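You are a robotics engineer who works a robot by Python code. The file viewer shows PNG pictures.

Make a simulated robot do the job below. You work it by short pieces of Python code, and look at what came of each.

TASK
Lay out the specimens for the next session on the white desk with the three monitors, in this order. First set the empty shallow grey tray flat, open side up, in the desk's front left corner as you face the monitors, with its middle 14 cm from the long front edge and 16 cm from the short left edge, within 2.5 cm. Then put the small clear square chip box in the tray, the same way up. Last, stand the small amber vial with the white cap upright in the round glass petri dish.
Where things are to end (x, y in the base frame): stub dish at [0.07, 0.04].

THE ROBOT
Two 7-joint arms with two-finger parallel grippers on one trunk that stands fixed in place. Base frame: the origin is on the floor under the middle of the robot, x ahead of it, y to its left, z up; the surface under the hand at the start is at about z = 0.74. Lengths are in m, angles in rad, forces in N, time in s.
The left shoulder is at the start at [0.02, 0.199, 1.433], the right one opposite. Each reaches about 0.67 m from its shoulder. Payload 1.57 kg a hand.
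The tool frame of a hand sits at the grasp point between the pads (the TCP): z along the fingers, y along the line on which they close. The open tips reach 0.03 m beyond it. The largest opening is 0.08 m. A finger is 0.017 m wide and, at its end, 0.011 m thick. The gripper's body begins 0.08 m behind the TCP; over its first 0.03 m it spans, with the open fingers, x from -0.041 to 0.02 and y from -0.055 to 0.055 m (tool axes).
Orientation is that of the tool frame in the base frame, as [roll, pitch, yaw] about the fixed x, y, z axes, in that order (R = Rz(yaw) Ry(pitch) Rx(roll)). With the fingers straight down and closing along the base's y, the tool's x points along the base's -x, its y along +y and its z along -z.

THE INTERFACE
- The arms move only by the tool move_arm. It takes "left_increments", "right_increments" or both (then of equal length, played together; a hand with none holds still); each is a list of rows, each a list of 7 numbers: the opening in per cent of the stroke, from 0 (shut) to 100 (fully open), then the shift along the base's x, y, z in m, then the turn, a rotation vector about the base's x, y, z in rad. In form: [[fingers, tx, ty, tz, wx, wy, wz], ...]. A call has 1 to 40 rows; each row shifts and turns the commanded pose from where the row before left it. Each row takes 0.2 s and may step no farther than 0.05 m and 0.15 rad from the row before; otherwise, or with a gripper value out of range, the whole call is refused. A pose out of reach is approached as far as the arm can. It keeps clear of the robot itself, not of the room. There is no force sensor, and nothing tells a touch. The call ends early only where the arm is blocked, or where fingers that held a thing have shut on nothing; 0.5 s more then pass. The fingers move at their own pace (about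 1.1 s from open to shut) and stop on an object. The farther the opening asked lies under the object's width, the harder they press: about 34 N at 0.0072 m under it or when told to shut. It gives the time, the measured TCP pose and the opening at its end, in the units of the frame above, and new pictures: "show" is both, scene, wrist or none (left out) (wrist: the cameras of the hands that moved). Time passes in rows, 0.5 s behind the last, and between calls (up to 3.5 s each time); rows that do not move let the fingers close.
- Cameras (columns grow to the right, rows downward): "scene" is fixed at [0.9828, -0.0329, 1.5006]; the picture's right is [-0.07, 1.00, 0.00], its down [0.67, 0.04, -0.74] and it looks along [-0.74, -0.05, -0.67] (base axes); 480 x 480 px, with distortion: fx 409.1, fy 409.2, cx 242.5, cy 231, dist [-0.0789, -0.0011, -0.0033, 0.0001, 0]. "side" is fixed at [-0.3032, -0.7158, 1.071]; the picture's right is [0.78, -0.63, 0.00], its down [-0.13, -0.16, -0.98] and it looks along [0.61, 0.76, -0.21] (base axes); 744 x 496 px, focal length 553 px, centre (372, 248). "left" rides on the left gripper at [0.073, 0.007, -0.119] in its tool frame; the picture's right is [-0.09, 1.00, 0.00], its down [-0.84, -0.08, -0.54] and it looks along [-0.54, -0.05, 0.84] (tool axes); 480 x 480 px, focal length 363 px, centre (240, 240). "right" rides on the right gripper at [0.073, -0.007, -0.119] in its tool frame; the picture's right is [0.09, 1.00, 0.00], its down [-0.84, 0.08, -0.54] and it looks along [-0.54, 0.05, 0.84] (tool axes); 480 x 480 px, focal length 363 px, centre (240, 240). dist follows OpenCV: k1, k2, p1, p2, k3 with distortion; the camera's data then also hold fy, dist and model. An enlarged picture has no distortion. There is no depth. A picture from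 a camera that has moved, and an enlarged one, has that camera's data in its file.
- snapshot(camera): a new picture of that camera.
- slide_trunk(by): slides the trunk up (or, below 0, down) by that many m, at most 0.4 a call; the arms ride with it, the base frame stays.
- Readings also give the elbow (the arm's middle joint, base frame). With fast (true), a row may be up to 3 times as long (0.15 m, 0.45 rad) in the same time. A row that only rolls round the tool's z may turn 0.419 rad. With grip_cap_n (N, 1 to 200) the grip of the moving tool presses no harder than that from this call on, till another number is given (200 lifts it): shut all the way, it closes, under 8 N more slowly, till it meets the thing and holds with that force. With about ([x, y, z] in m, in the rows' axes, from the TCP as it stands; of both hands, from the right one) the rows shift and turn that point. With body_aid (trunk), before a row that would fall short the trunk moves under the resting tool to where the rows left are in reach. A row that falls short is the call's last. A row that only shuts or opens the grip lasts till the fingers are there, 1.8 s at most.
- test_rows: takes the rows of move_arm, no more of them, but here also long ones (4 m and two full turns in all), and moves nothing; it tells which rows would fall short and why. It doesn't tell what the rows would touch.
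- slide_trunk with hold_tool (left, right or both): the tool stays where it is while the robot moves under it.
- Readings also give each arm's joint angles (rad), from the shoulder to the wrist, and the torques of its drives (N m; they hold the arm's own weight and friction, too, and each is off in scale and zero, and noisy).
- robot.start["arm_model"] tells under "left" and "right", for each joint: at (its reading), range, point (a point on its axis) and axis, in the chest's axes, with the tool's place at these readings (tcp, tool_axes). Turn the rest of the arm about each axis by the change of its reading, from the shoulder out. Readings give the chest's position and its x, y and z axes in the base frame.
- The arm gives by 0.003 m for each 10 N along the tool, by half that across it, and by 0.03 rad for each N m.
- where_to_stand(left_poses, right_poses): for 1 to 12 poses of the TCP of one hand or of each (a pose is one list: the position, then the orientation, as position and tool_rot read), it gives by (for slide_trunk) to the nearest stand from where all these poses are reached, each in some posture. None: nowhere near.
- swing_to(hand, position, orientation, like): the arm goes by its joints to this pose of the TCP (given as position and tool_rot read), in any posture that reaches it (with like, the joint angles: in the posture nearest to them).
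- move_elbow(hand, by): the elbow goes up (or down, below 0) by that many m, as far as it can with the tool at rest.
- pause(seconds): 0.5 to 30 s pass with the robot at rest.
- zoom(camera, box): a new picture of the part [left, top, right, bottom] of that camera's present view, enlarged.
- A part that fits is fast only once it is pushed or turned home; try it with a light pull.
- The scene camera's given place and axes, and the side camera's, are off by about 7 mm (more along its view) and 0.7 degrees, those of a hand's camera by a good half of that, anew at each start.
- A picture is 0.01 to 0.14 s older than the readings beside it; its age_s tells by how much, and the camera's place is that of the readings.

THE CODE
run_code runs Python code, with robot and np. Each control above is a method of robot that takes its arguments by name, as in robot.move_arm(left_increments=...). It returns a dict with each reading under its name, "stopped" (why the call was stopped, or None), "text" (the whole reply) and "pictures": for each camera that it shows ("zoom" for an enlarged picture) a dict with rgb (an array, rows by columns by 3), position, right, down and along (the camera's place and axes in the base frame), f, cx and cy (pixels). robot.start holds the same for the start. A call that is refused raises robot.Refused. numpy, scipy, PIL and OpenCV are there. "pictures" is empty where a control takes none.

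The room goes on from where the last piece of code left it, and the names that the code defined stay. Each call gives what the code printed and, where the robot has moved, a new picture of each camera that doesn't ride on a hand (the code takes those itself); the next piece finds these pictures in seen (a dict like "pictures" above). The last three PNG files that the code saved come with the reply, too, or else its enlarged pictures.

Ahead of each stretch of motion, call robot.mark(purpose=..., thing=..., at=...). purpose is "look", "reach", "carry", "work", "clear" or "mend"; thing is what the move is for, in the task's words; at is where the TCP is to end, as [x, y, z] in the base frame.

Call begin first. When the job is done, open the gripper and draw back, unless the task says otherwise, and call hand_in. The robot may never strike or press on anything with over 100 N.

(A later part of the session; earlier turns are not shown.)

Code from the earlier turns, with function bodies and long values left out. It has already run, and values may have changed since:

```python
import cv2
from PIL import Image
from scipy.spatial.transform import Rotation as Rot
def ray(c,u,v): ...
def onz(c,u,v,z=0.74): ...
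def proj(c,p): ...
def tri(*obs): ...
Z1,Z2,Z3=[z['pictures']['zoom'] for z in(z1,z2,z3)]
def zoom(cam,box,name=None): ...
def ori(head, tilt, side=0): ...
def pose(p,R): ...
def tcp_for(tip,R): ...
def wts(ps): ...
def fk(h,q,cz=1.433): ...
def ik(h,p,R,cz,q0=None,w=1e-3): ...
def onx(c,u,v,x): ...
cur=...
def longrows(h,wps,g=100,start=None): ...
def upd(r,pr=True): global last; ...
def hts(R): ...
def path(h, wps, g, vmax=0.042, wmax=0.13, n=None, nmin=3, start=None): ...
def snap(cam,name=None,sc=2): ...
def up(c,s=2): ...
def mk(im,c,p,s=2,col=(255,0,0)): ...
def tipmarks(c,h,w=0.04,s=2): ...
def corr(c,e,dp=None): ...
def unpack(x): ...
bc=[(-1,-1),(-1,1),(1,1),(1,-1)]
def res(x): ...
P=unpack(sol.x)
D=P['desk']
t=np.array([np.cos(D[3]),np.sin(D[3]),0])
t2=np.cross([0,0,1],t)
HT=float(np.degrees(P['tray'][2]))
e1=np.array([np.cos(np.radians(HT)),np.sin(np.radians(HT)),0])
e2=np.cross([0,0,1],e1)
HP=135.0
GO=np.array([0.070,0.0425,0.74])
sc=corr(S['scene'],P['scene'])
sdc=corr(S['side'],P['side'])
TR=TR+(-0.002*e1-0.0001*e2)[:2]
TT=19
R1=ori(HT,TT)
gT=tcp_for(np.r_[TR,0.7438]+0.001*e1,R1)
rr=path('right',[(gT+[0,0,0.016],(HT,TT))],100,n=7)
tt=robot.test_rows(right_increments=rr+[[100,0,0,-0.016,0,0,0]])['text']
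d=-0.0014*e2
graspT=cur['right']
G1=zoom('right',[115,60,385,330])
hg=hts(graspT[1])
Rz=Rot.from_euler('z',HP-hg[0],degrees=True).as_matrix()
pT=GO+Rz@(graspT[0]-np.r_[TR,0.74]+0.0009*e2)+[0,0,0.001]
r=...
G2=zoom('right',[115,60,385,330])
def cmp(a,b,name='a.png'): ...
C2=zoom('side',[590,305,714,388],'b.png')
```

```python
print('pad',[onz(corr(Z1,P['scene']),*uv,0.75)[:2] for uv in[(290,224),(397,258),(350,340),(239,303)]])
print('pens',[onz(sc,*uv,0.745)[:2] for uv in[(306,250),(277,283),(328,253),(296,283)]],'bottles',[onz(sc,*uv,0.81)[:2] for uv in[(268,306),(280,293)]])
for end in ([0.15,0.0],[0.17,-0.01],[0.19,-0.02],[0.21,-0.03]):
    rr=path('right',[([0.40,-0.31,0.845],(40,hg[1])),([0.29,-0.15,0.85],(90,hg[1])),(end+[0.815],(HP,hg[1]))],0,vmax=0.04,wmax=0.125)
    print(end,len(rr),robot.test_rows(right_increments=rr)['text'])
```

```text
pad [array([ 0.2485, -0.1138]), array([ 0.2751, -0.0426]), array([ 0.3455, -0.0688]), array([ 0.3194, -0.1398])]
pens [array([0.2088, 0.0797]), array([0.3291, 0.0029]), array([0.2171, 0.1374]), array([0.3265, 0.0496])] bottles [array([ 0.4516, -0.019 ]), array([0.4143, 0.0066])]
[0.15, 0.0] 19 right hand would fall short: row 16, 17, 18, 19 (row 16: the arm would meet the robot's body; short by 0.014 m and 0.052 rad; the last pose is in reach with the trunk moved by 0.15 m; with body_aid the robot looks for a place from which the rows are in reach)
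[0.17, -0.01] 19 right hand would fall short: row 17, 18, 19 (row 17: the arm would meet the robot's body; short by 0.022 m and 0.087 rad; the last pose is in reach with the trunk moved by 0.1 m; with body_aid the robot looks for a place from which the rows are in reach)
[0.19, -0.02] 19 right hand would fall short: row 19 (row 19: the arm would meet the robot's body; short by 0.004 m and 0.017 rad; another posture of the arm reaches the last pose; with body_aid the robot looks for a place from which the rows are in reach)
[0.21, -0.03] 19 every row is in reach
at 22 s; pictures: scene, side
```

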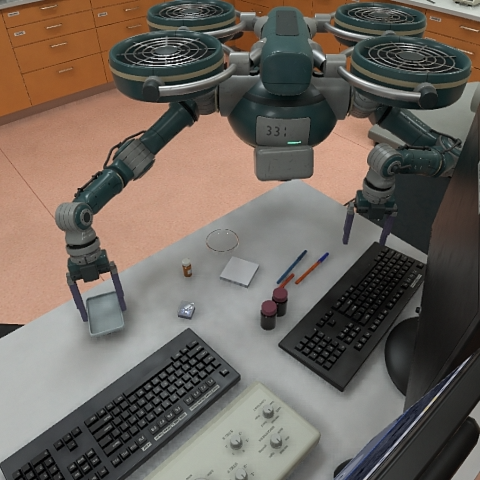

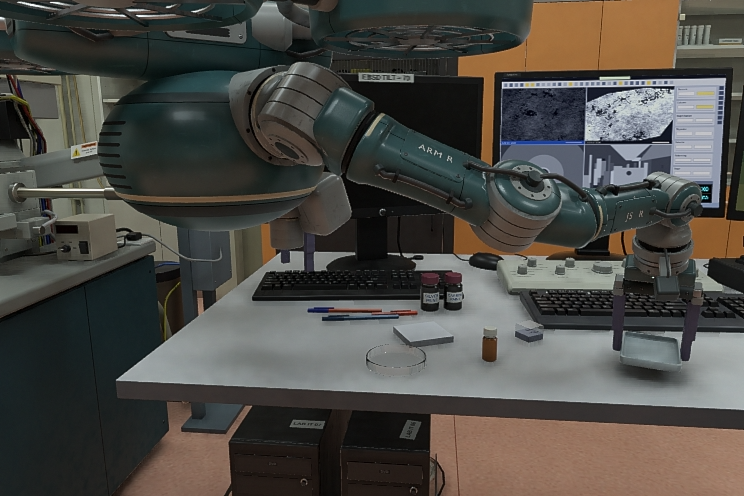

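```python
rr=path('right',[([0.39,-0.32,0.822],(38,hg[1]))],0,vmax=0.035)
r=upd(robot.move_arm(right_increments=rr),False);print(r['stopped'],r['right_width'],r['right_position'])
if r['stopped'] is None:
    r=upd(robot.slide_trunk(by=0.165,hold_tool='right'))
G2=zoom('right',[115,60,385,330]);cmp(G1,G2)
rr=path('right',[([0.355,-0.265,0.85],(52,hg[1])),([0.24,-0.10,0.845],(103,hg[1])),(pT+[0.003,-0.002,0.02],(HP,hg[1]))],0,vmax=0.04,wmax=0.125)
print(pT,len(rr),robot.test_rows(right_increments=rr+[[0,-0.003,0.002,-0.02,0,0,0]])['text'])
```

```text
None 0.074 [0.3918, -0.3179, 0.8235]
clock: 26.0
left_position: [0.243, 0.2135, 1.0052]
left_tool_rot: [-3.141, 0.001, -3.141]
left_width: 0.0802
left_joint angles: [0.702, 1.033, -0.784, 2.349, 1.274, -1.845, 1.107]
left_joint torques: [5.08, 3.45, 3.26, 0.81, 0.11, 0.03, -0.02]
left_elbow: [0.1226, 0.3965, 1.1616]
right_position: [0.3922, -0.3177, 0.8231]
right_tool_rot: [-3.137, 0.331, -2.476]
right_width: 0.074
right_joint angles: [0.456, 0.665, -0.463, 1.033, 1.021, -1.082, -0.759]
right_joint torques: [10.85, 3.73, 2.74, 2.83, 0.04, 0.23, 0.01]
right_elbow: [0.1271, -0.3382, 1.0896]
trunk travel left (down, up): [-0.632, 0.608]
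chest position: [-0.0011, 0.0004, 1.2556]
chest axes: [[1.0, 0.0, 0.0], [0.0, 1.0, 0.0], [0.0, 0.0, 1.0]] 
STOPPED: None
[0.076  0.0366 0.771 ] 17 every row is in reach
at 26 s; pictures: scene, side, a.png
```

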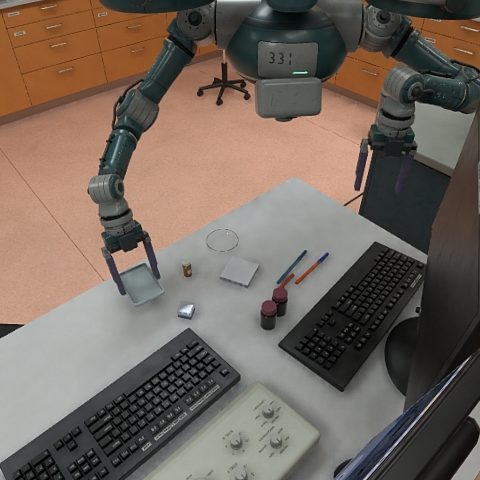

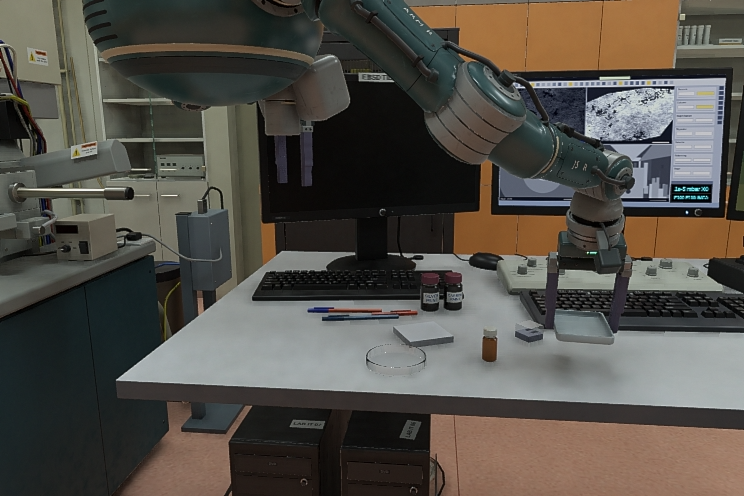

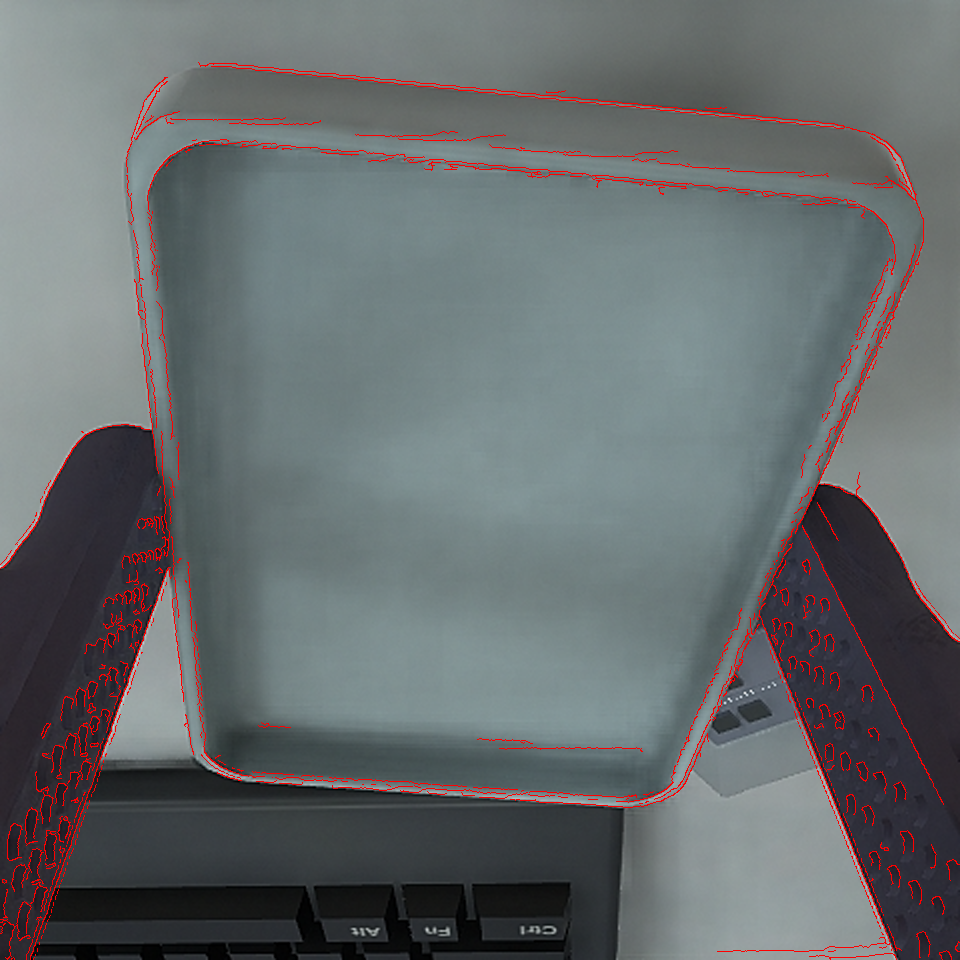

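```python
def land(rr,g,d=(0.005,0.002)): return rr+[[g,0,0,-x,0,0,0] for x in d]
rr=path('right',[([0.355,-0.265,0.85],(52,hg[1])),([0.24,-0.10,0.845],(103,hg[1])),(pT+[0.012,-0.008,0.03],(HP-1,hg[1])),(pT+[0,0,0.008],(HP,hg[1]))],0,vmax=0.04,wmax=0.125)
rr=land(rr,0)
tt=robot.test_rows(right_increments=rr)['text'];print(tt)
if tt.startswith('every'):
    r=upd(robot.move_arm(right_increments=rr))
    print(cur['right'][0]-pT,hts(cur['right'][1]))
    G2=zoom('right',[115,60,385,330]);cmp(G1,G2)
    print(proj(sdc,GO));u,v=proj(sdc,GO).astype(int)
    C2=zoom('side',[int(u-75),int(v-65),int(u+75),int(v+35)],'b.png')
```

```text
every row is in reach
clock: 30.4
left_position: [0.2429, 0.2136, 1.0055]
left_tool_rot: [-3.141, 0.001, -3.141]
left_width: 0.0802
left_joint angles: [0.703, 1.033, -0.782, 2.351, 1.278, -1.847, 1.107]
left_joint torques: [5.17, 3.34, 3.31, 0.81, 0.05, -0.04, 0.02]
left_elbow: [0.1226, 0.3965, 1.1616]
right_position: [0.0767, 0.036, 0.7717]
right_tool_rot: [3.139, 0.334, -0.799]
right_width: 0.074
right_joint angles: [0.182, 0.202, -1.365, 1.611, 0.511, -1.286, -1.065]
right_joint torques: [4.23, -2.3, 1.22, 4.45, 0.2, 0.11, 0.01]
right_elbow: [0.0684, -0.2242, 1.0237]
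right joints allow a turn about the tool's z of: [2.443, -2.967]
trunk travel left (down, up): [-0.632, 0.608]
chest position: [-0.0011, 0.0004, 1.2554]
chest axes: [[1.0, 0.0, 0.0], [0.0, 1.0, 0.0], [0.0, 0.0, 1.0]] 
STOPPED: None
[ 0.0007 -0.0006  0.0007] [134.2207  19.1368   0.1485]
[261.0803 345.9733]
at 30 s; pictures: scene, side, a.png, b.png
```

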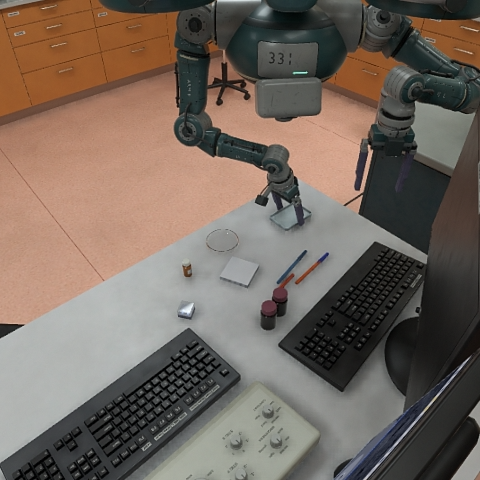

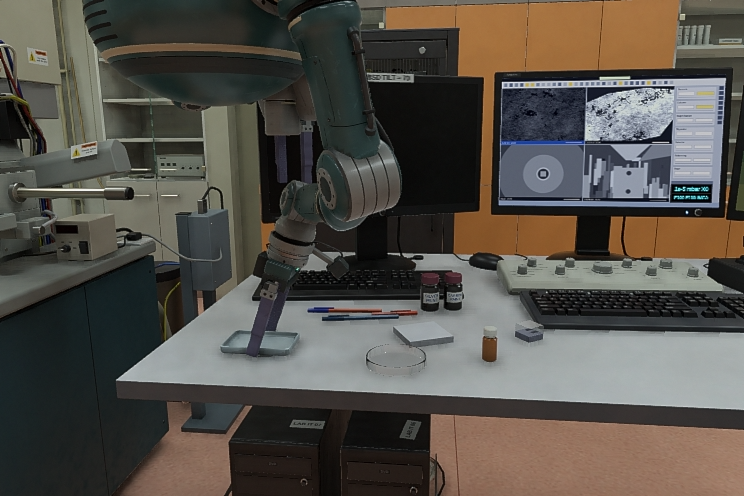

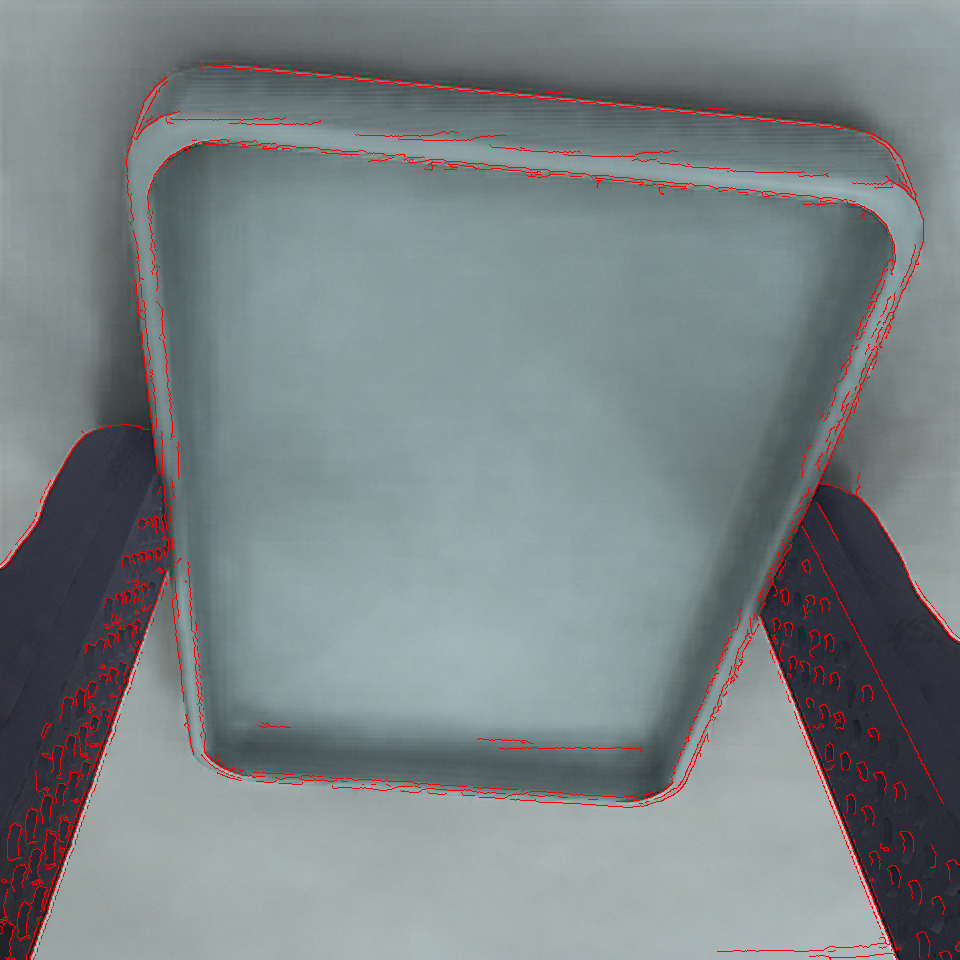

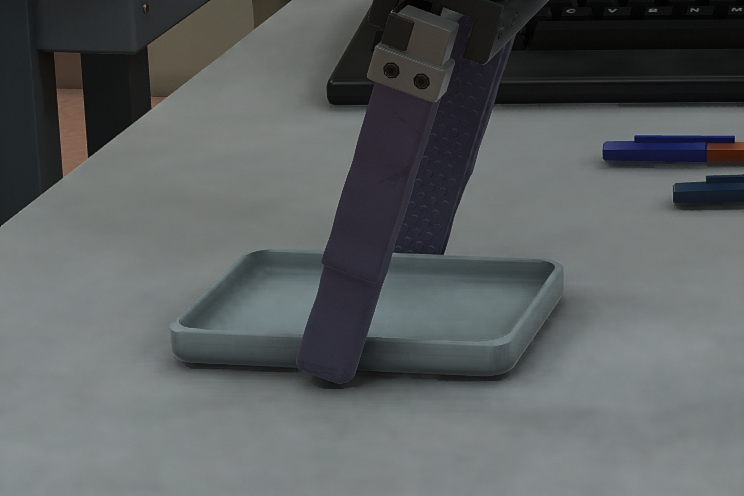

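```python
BX=P['box'][:2].copy();HB=float(np.degrees(P['box'][2]));TB=20;RB=ori(HB,TB)
b1=np.array([np.cos(np.radians(HB)),np.sin(np.radians(HB)),0]);b2=np.cross([0,0,1],b1)
gB=tcp_for(np.r_[BX,0.7455]+0.003*b1,RB)
p0,Rc=cur['right']
rel=[[100,0,0,-0.001,0,0,0],[100,0,0,0,0,0,0],[100,0,0,0.008,0,0,0],[100,0.002,-0.002,0.017,0,0,0]]
p1=p0+np.sum(rel,0)[1:4]
rr=path('right',[([0.12,0.005,0.83],(122,19.5)),([0.27,-0.10,0.855],(55,TB)),(gB+[-0.018,0.005,0.05],(HB+1,TB)),(gB+[-0.002,0,0.02],(HB,TB)),(gB,(HB,TB))],lambda s:100 if s<0.2 else 70,start=(p1,Rc),wmax=0.135)
tt=robot.test_rows(right_increments=rel+rr)['text'];print(len(rr),tt)
if tt.startswith('every'):
    robot.mark(purpose='clear',thing='shallow grey tray',at=[float(x) for x in p1])
    r=upd(robot.move_arm(right_increments=rel),False);print(r['stopped'],r['right_position'],r['right_width'])
    T1=corr(snap('right','a.png'),P['right'])
    if r['stopped'] is None:
        robot.mark(purpose='reach',thing='small clear square chip box',at=[float(x) for x in gB])
        r=upd(robot.move_arm(right_increments=rr))
        print((cur['right'][0]+0.03*cur['right'][1][:,2]-np.r_[BX,0.74])@np.array([b1,b2,[0,0,1]]).T,hts(cur['right'][1]))
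        C1=corr(zoom('right',[145,120,345,320]),P['right']);im=up(C1)
        for z in(0.74,P['box'][4]):
            for i,j in bc: mk(im,C1,np.r_[BX,z]+0.0157*(i*b1+j*b2))
        Image.fromarray(im).save('b.png');C2=zoom('side',[470,280,590,360],'c.png')
```

```text
23 every row is in reach
None [0.076, 0.0336, 0.7939] 0.0801
clock: 36.6
left_position: [0.2429, 0.2136, 1.0056]
left_tool_rot: [-3.141, 0.001, -3.141]
left_width: 0.0802
left_joint angles: [0.703, 1.033, -0.782, 2.349, 1.276, -1.847, 1.107]
left_joint torques: [5.23, 3.56, 3.31, 0.79, 0.02, 0.02, 0.01]
left_elbow: [0.1226, 0.3965, 1.1616]
right_position: [0.4187, -0.2036, 0.7736]
right_tool_rot: [-3.137, 0.346, 2.98]
right_width: 0.0558
right_joint angles: [0.445, 0.148, -0.372, 0.923, 0.147, -0.993, 0.429]
right_joint torques: [11.47, -0.16, 0.96, 3.91, -0.09, 0.23, -0.03]
right_elbow: [0.1445, -0.225, 1.0509]
right joints allow a turn about the tool's z of: [3.142, -4.014]
trunk travel left (down, up): [-0.632, 0.608]
chest position: [-0.0011, 0.0004, 1.2557]
chest axes: [[1.0, 0.0, 0.0], [0.0, 1.0, 0.0], [0.0, 0.0, 1.0]] 
STOPPED: None
[-0.     -0.0003  0.0054] [-9.2586 19.8243 -0.2631]
at 37 s; pictures: scene, side, a.png, b.png, c.png
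```

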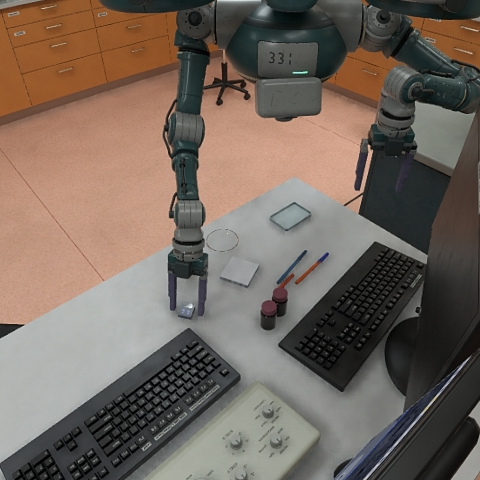

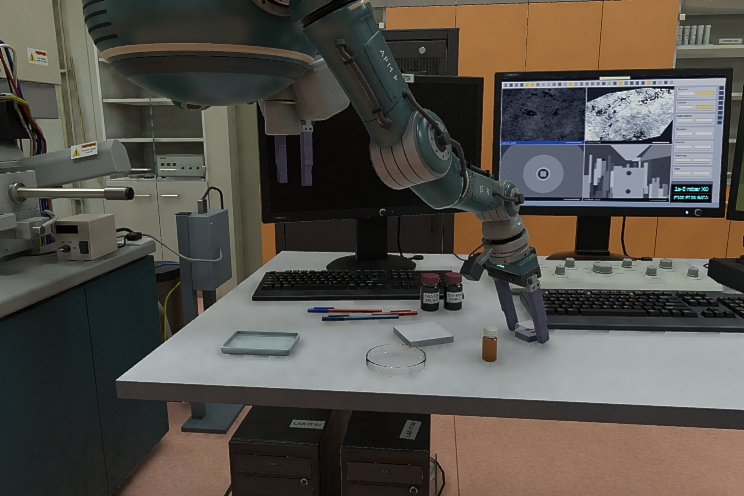

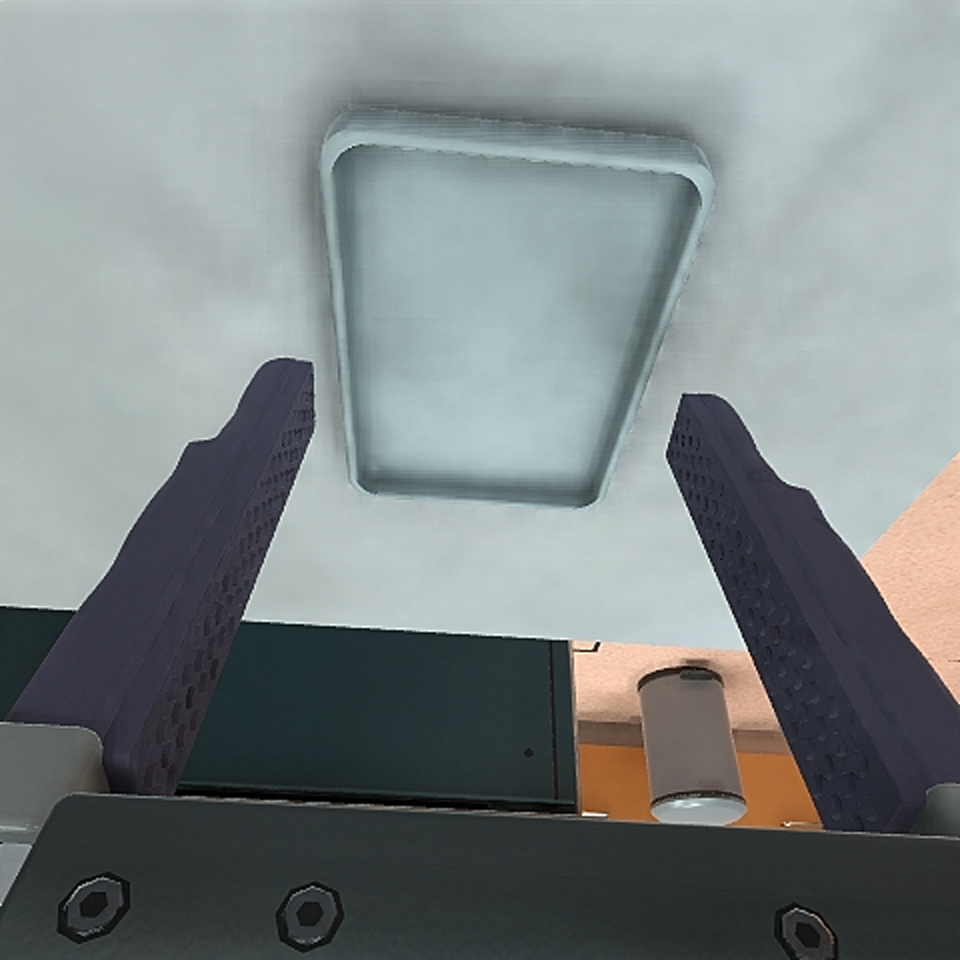

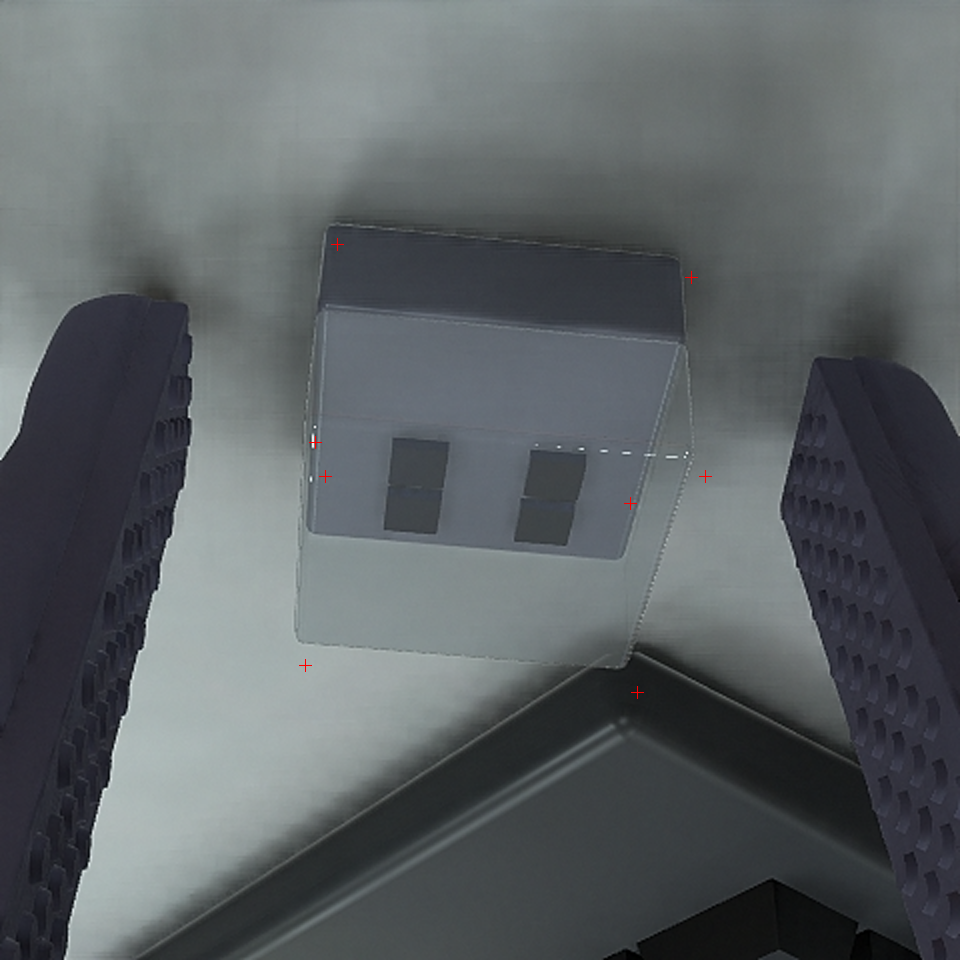

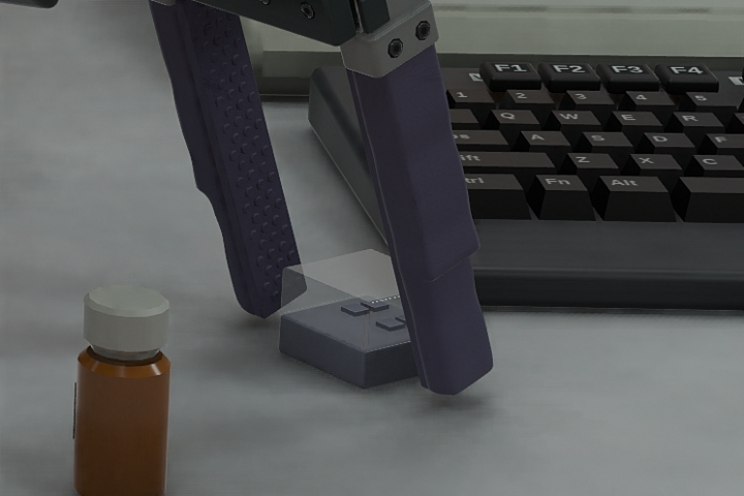

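```python
E=np.array([t,t2])
L={k:[((onz(T1,u/2,v/2,z)-D[:3])@E.T) for u,v in uv] for k,(z,uv) in dict(back=(0.7508,[(320,170),(349,480)]),front=(0.7508,[(712,205),(603,497)]),left=(0.7508,[(375,495),(585,508)]),right=(0.7508,[(348,131),(695,163)]),
   dleft=(0.74,[(5,605),(300,622),(740,648)]),dfront=(0.74,[(958,451),(862,558)])).items()}
for k in L: print(k,np.array(L[k]).ravel())
cu=(np.mean(L['left'],0)[0]+np.mean(L['right'],0)[0])/2;cv=(np.mean(L['back'],0)[1]+np.mean(L['front'],0)[1])/2
TC=D[:3]+cu*t+cv*t2;print('tray centre',TC,'from left',cu-np.mean(L['dleft'],0)[0],'from front',cv-np.mean(L['dfront'],0)[1])
r=upd(robot.move_arm(right_increments=[[32,0,0,0,0,0,0]]),False);print(r['stopped'],r['right_position'],r['right_width'])
graspB=cur['right'];hb=hts(graspB[1])
G1=zoom('right',[145,120,345,320]);Image.fromarray(up(G1)).save('a.png')
F1=corr(zoom('scene',[250,175,330,255]),P['scene']);F2=corr(zoom('side',[200,300,324,383]),P['side'])
ims=[]
for c in(F1,F2):
    im=up(c)
    for i,j in bc: mk(im,c,np.r_[TC[:2],0.7508]+i*0.0547*t+j*0.0372*t2)
    ims.append(im)
Image.fromarray(ims[0]).save('b.png');Image.fromarray(ims[1]).save('c.png')
```

```text
back [0.2077 0.1751 0.1136 0.1752]
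front [0.2081 0.1004 0.1144 0.1012]
left [0.1072 0.1679 0.1084 0.1053]
right [0.2157 0.1695 0.2159 0.1063]
dleft [-0.0017  0.3246  0.      0.2038  0.002   0.0165]
dfront [0.1341 0.0015 0.0765 0.0006]
tray centre [0.07   0.0413 0.7399] from left 0.16165099409026892 from front 0.13693758839639794
None [0.4188, -0.2034, 0.7737] 0.0309
at 38 s; pictures: scene, side, a.png, b.png, c.png
```

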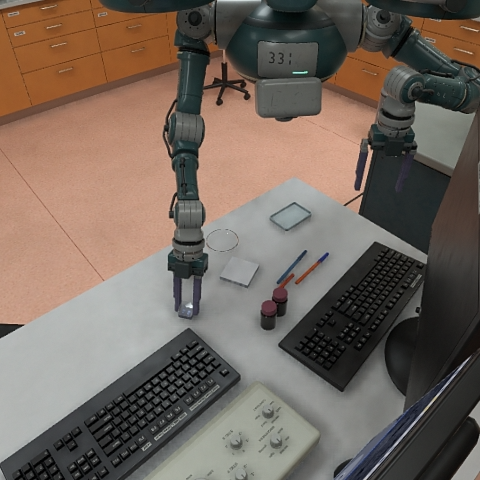

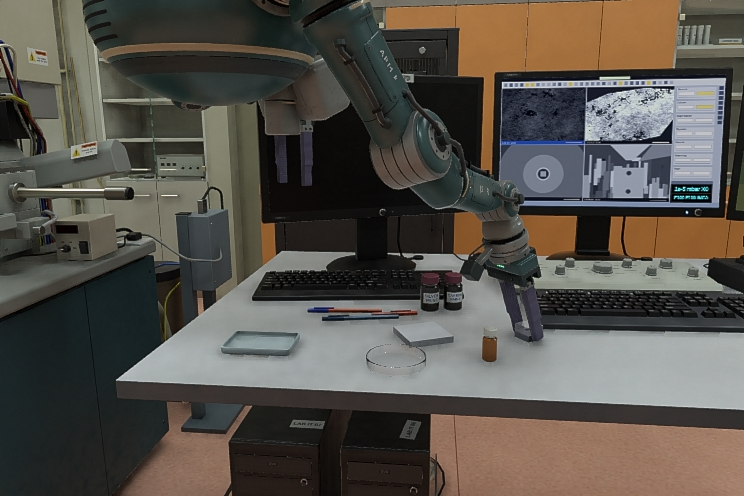

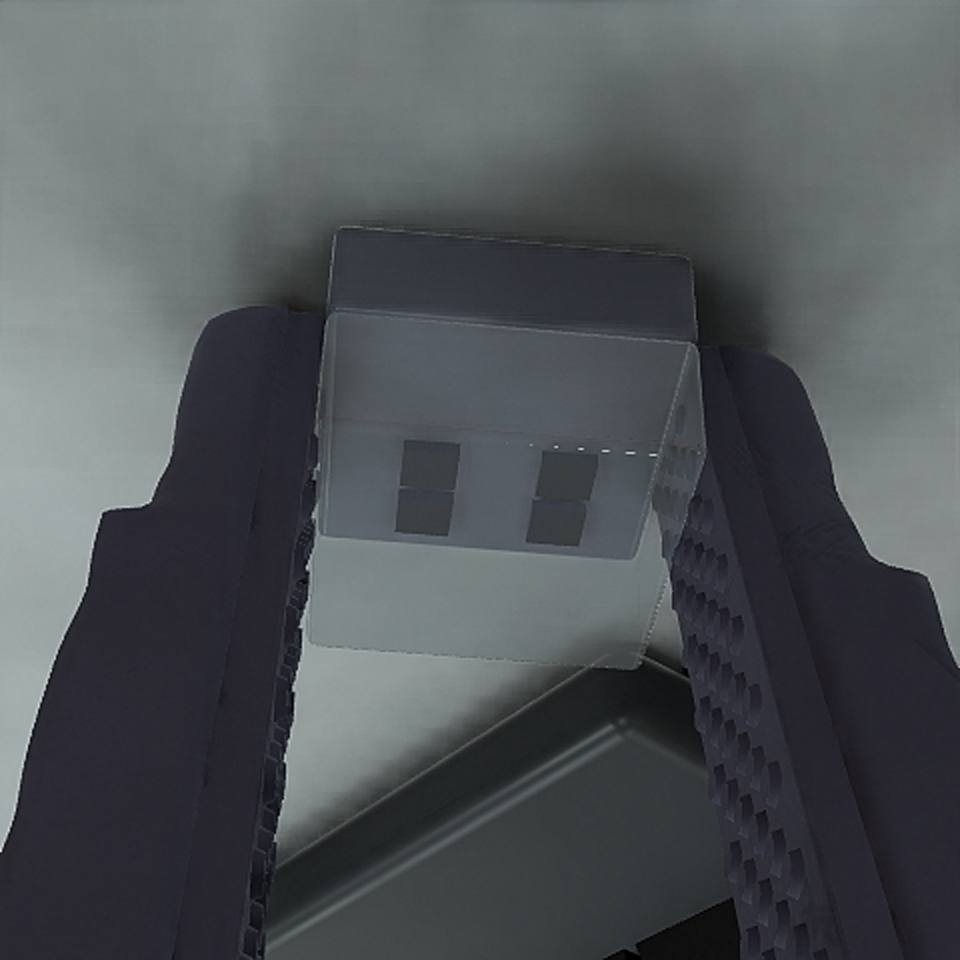

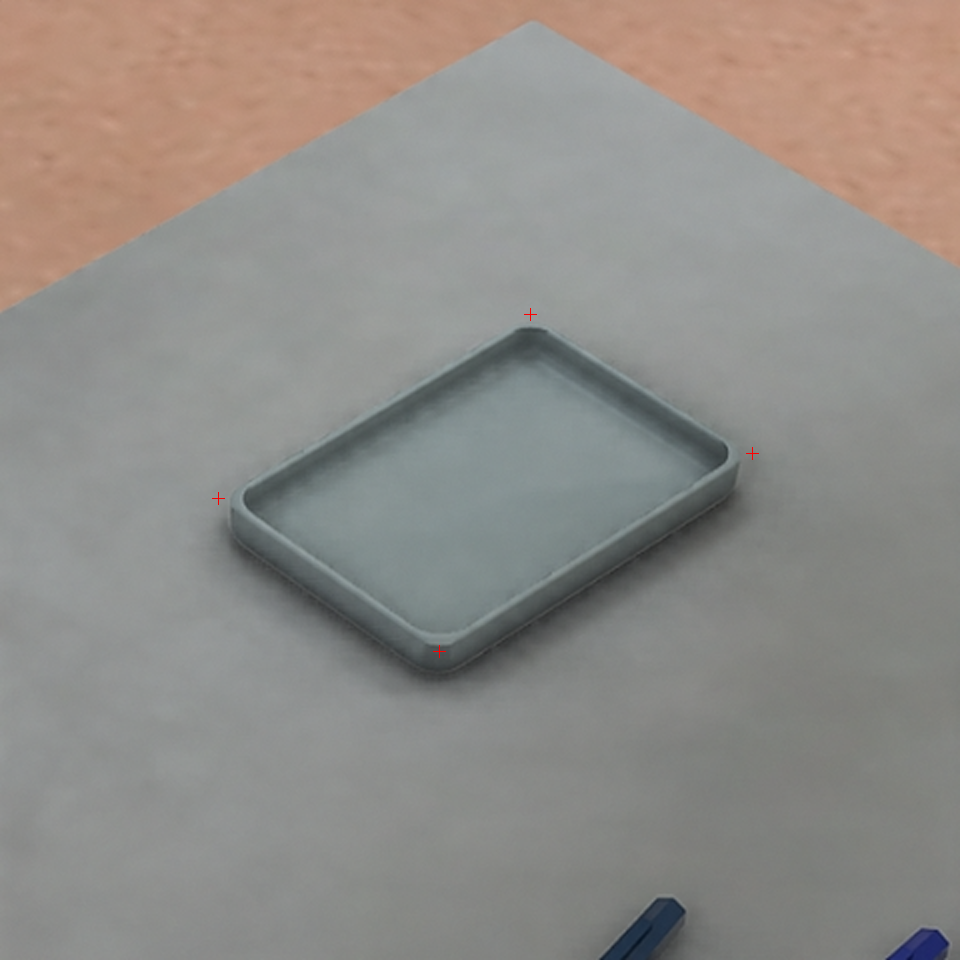

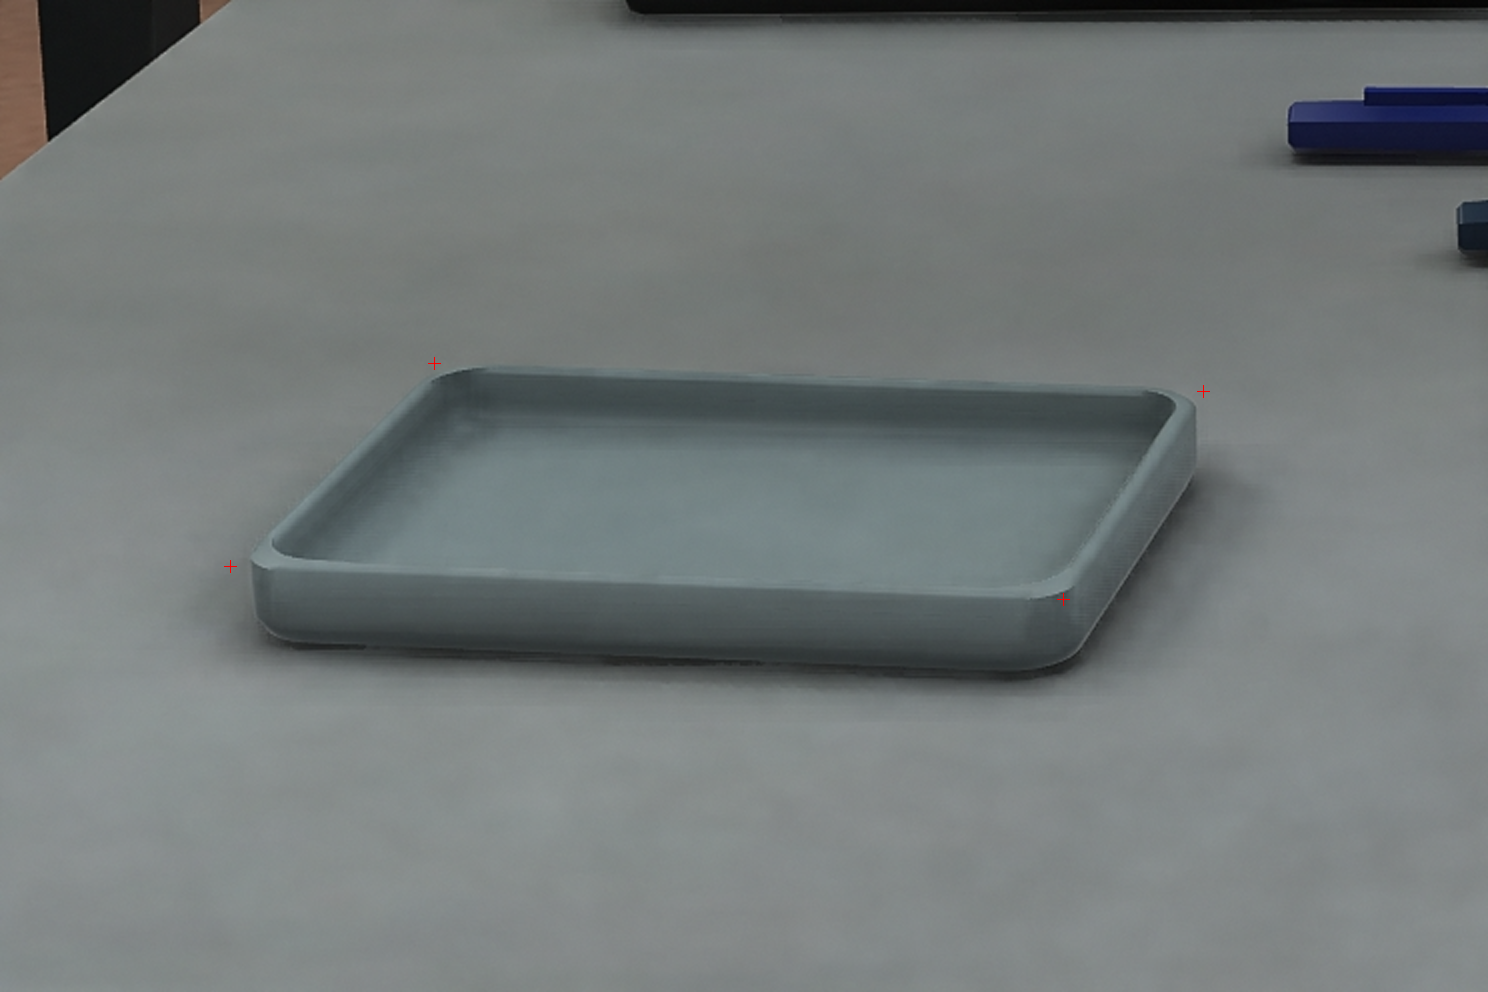

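```python
Rz=Rot.from_euler('z',HP-hb[0],degrees=True).as_matrix()
boxc=np.r_[(graspB[0]+0.03*graspB[1][:,2])[:2],0.74]-0.0015*b1
pB=np.r_[TC[:2],0.74]+Rz@(graspB[0]-boxc)+[0,0,0.003]
rr=path('right',[(graspB[0]+[-0.002,0.001,0.02],(hb[0],hb[1])),(graspB[0]+[-0.025,0.018,0.055],(hb[0]+6,hb[1])),([0.26,-0.085,0.845],(65,hb[1])),(pB+[0.014,-0.009,0.035],(HP-1,hb[1])),(pB+[0,0,0.008],(HP+0.5,hb[1]))],32,wmax=0.135)
rr=land(rr,32)
tt=robot.test_rows(right_increments=rr)['text'];print(len(rr),tt)
if tt.startswith('every'):
    robot.mark(purpose='carry',thing='small clear square chip box',at=[float(x) for x in pB])
    r=upd(robot.move_arm(right_increments=rr))
    print(cur['right'][0]-pB,hts(cur['right'][1]))
    G2=zoom('right',[145,120,345,320]);cmp(G1,G2)
    snap('right','b.png');Image.fromarray(up(zoom('side',[200,300,324,383]))).save('c.png')
```

```text
25 every row is in reach
clock: 43.7
left_position: [0.2429, 0.2136, 1.0055]
left_tool_rot: [-3.141, 0.001, -3.141]
left_width: 0.0802
left_joint angles: [0.703, 1.035, -0.782, 2.351, 1.276, -1.847, 1.107]
left_joint torques: [5.09, 3.41, 3.17, 0.98, 0.04, 0.01, -0.01]
left_elbow: [0.1245, 0.3943, 1.1635]
right_position: [0.0778, 0.0344, 0.7796]
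right_tool_rot: [3.135, 0.345, -0.775]
right_width: 0.0309
right_joint angles: [0.183, 0.211, -1.342, 1.641, 0.538, -1.319, -1.1]
right_joint torques: [3.02, -2.18, 1.02, 4.19, 0.14, 0.15, 0.05]
right_elbow: [0.0679, -0.2246, 1.0214]
right joints allow a turn about the tool's z of: [2.618, -2.967]
trunk travel left (down, up): [-0.632, 0.608]
chest position: [-0.0011, 0.0004, 1.2555]
chest axes: [[1.0, 0.0, 0.0], [0.0, 1.0, 0.0], [0.0, 0.0, 1.0]] 
STOPPED: None
[ 0.0017 -0.0007  0.0029] [135.5958  19.767    0.3777]
at 44 s; pictures: scene, side, a.png, b.png, c.png
```

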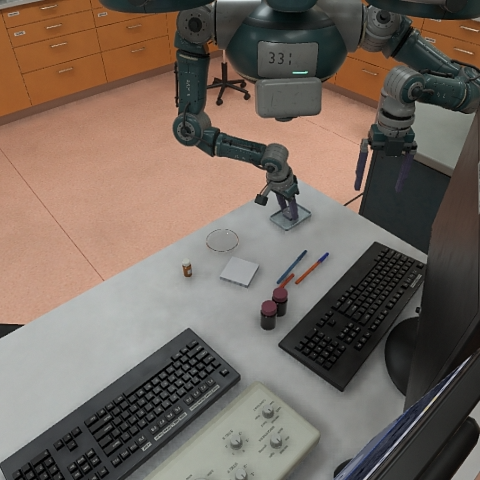

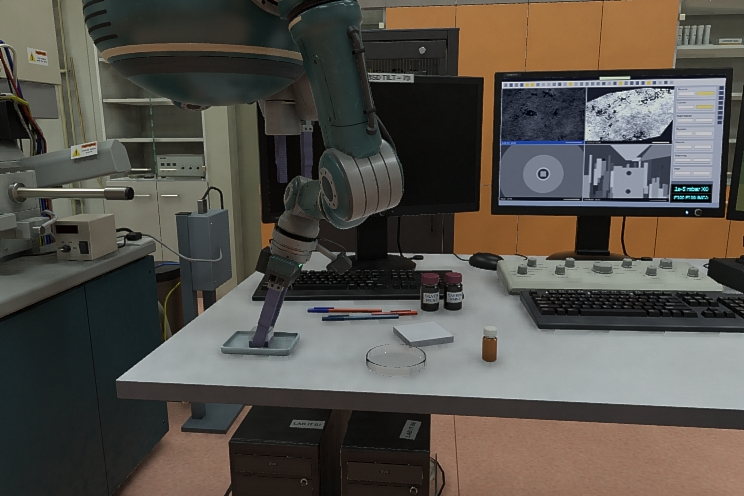

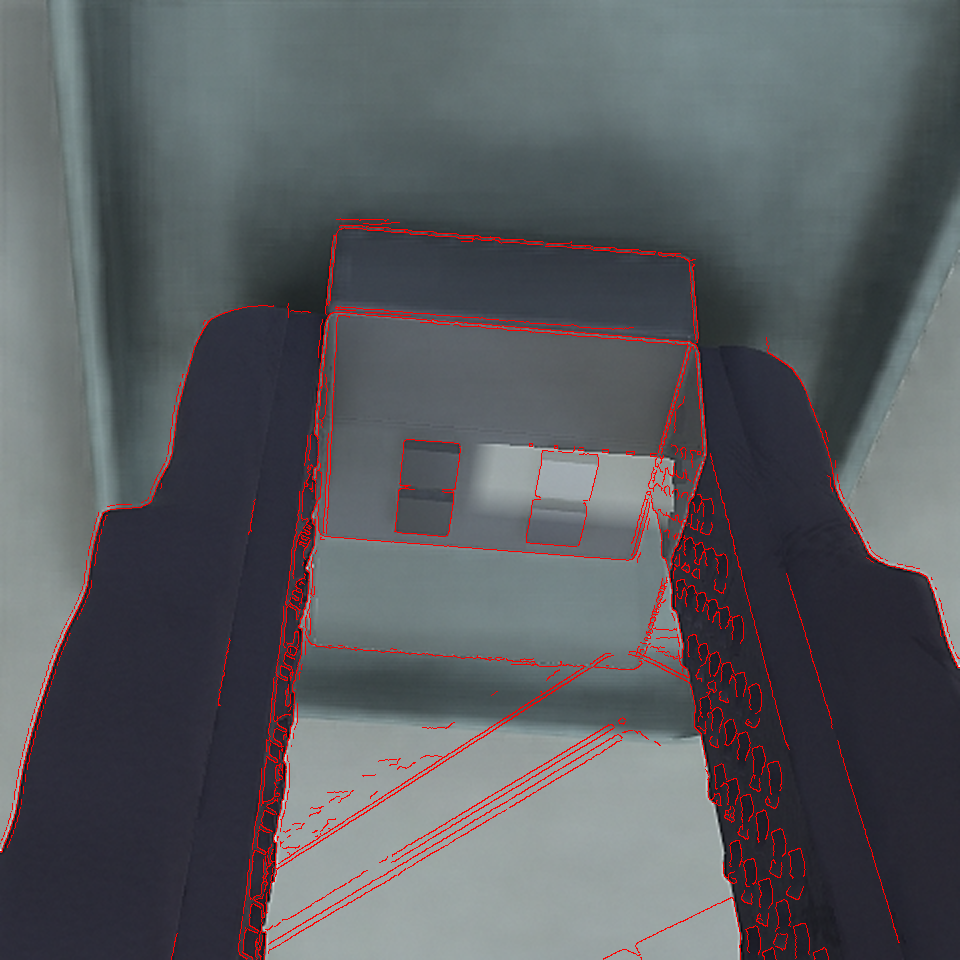

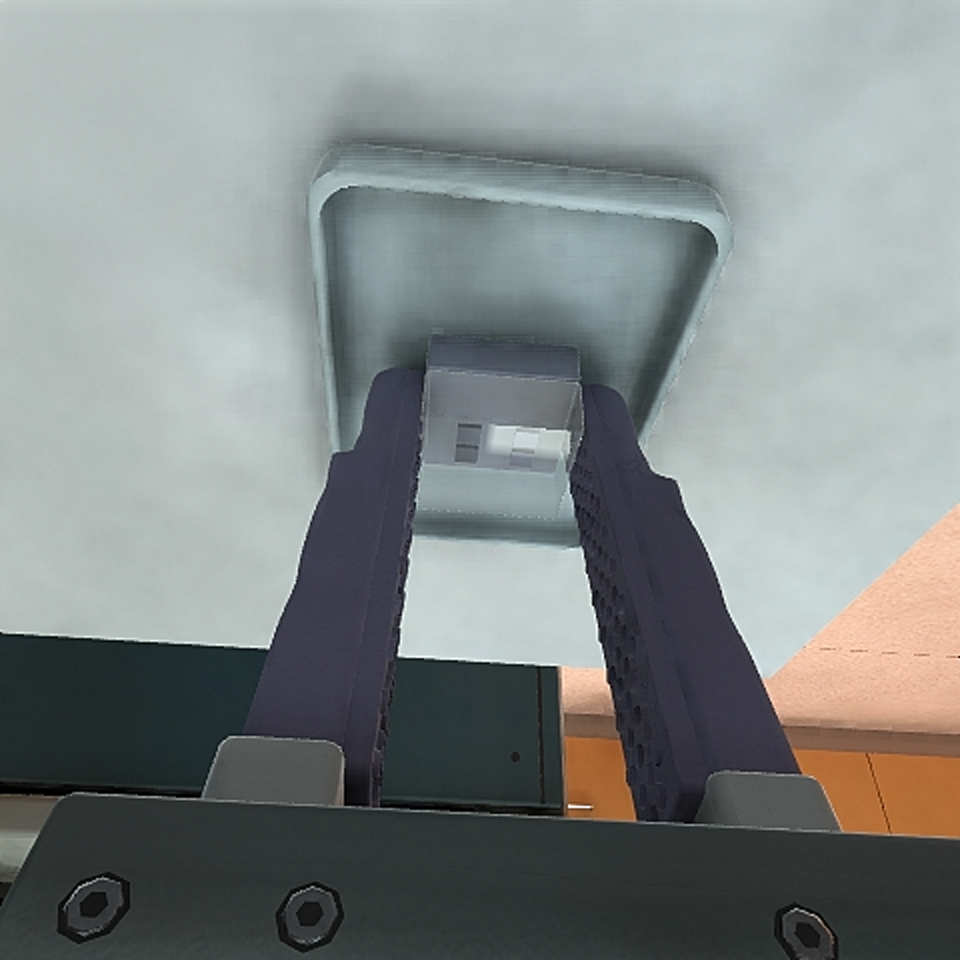

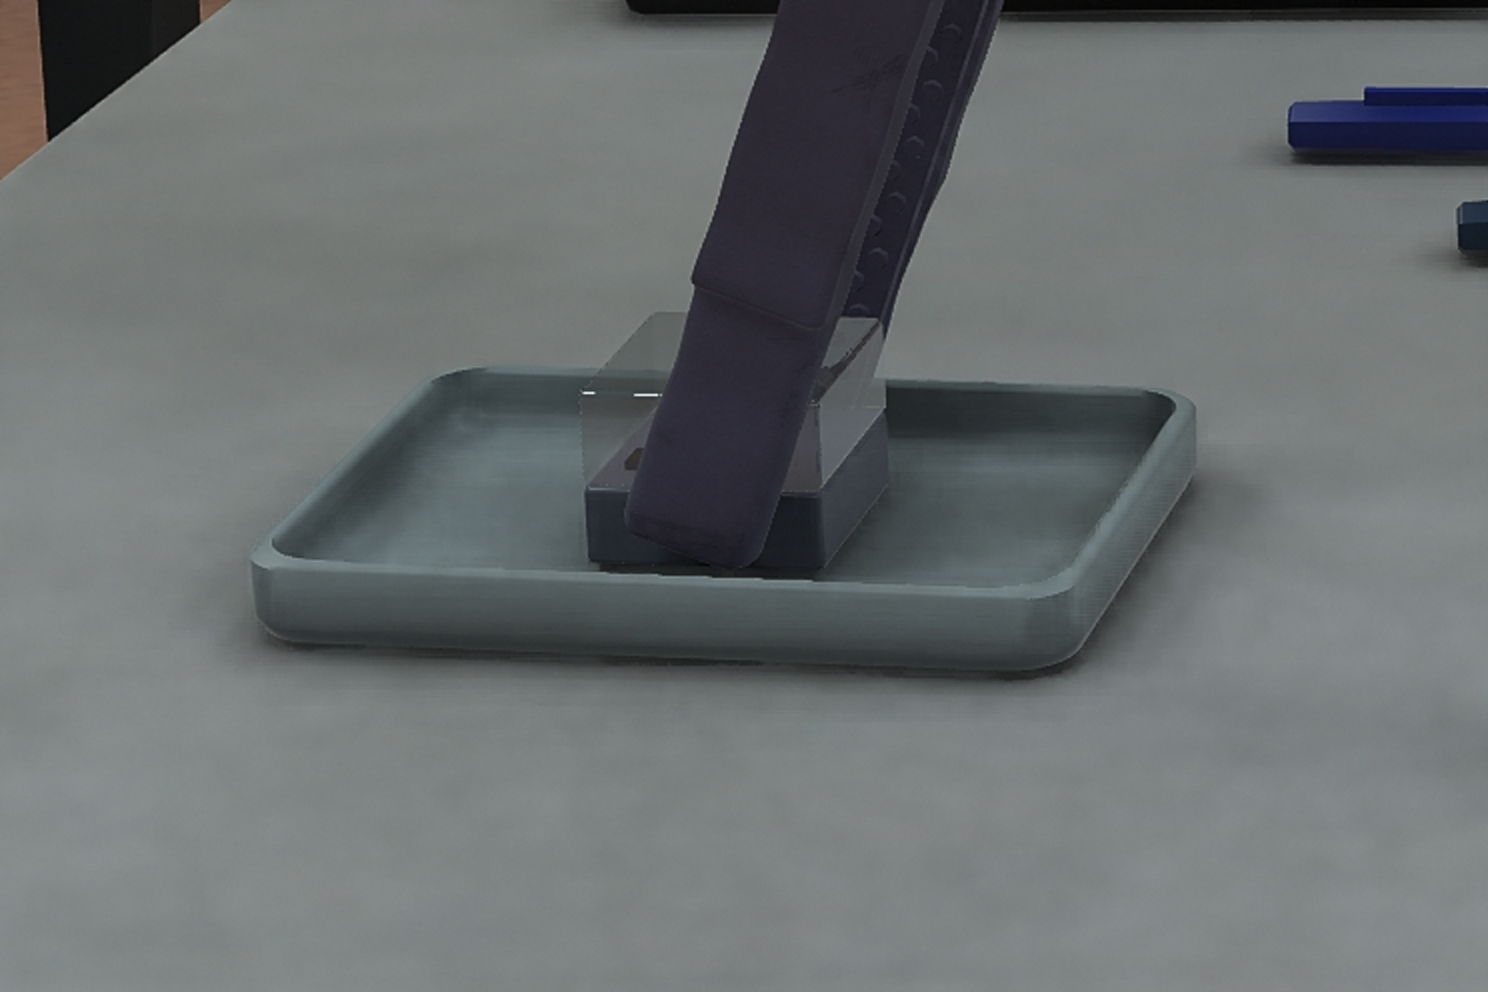

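```python
VX=P['vial'][:2]+[-0.0005,-0.0003];HV=95
gV=np.r_[VX,0.787]
r=upd(robot.move_arm(right_increments=[[32,0,0,-0.003,0,0,0],[49,0,0,0,0,0,0]]),False);print(r['stopped'],r['right_position'],r['right_width'],r['right_joint torques'])
p0,Rc=cur['right'];h0=hts(Rc)
rel=[[49,0,0,0.008,0,0,0],[49,0.001,-0.001,0.018,0,0,0],[49,0.004,-0.004,0.016,0,0,0]]
p1=p0+np.sum(rel,0)[1:4]
rr=path('right',[([0.20,-0.10,0.85],(115,10)),(gV+[-0.006,0.006,0.052],(HV+1,0.5)),(gV+[0,0,0.025],(HV,0)),(gV,(HV,0))],56,start=(p1,Rc))
tt=robot.test_rows(right_increments=rel+rr)['text'];print(len(rr),tt)
if tt.startswith('every') and r['right_width']>0.036:
    robot.mark(purpose='clear',thing='small clear square chip box',at=[float(x) for x in p1])
    r=upd(robot.move_arm(right_increments=rel),False);print(r['stopped'],r['right_position'],p1)
    rr=path('right',[([0.20,-0.10,0.85],(115,10)),(gV+[-0.006,0.006,0.052],(HV+1,0.5)),(gV+[0,0,0.025],(HV,0)),(gV,(HV,0))],56)
    robot.mark(purpose='reach',thing='small amber vial with the white cap',at=[float(x) for x in gV])
    r=upd(robot.move_arm(right_increments=rr))
    print(cur['right'][0]-gV,hts(cur['right'][1]))
    ims=[]
    for c in(corr(zoom('right',[145,100,345,300]),P['right']),corr(zoom('scene',[150,225,230,305]),P['scene']),corr(zoom('side',[430,295,554,378]),P['side'])):
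        im=up(c)
        for z in(0.74,0.7888): mk(im,c,np.r_[cur['right'][0][:2],z])
        ims.append(im)
    Image.fromarray(np.hstack(ims[:2])).save('a.png');Image.fromarray(ims[2]).save('b.png');zoom('side',[200,300,324,383],'c.png')
```

```text
None [0.0769, 0.0351, 0.7752] 0.0393 [3.33, -3.15, 0.97, 3.86, 0.19, 0.02, 0.05]
12 every row is in reach
None [0.0824, 0.0271, 0.8176] [0.0819 0.0301 0.8172]
clock: 48.5
left_position: [0.2429, 0.2135, 1.0056]
left_tool_rot: [-3.141, 0.001, -3.141]
left_width: 0.0802
left_joint angles: [0.703, 1.033, -0.782, 2.351, 1.276, -1.847, 1.107]
left_joint torques: [5.2, 3.55, 3.27, 0.77, 0.05, 0.01, -0.01]
left_elbow: [0.1243, 0.3932, 1.1623]
right_position: [0.3088, -0.2162, 0.788]
right_tool_rot: [3.14, 0.002, -1.487]
right_width: 0.0451
right_joint angles: [0.449, 0.597, -0.899, 1.386, 0.747, -1.307, -1.072]
right_joint torques: [9.58, 1.54, 2.64, 2.67, -0.09, 0.05, 0.0]
right_elbow: [0.1247, -0.3154, 1.0745]
right joints allow a turn about the tool's z of: [4.887, -2.094]
trunk travel left (down, up): [-0.632, 0.608]
chest position: [-0.0011, 0.0004, 1.2556]
chest axes: [[1.0, 0.0, 0.0], [0.0, 1.0, 0.0], [0.0, 0.0, 1.0]] 
STOPPED: None
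[-0.0003  0.0051  0.001 ] [94.8012  0.1146  0.0913]
at 49 s; pictures: scene, side, a.png, b.png, c.png
```

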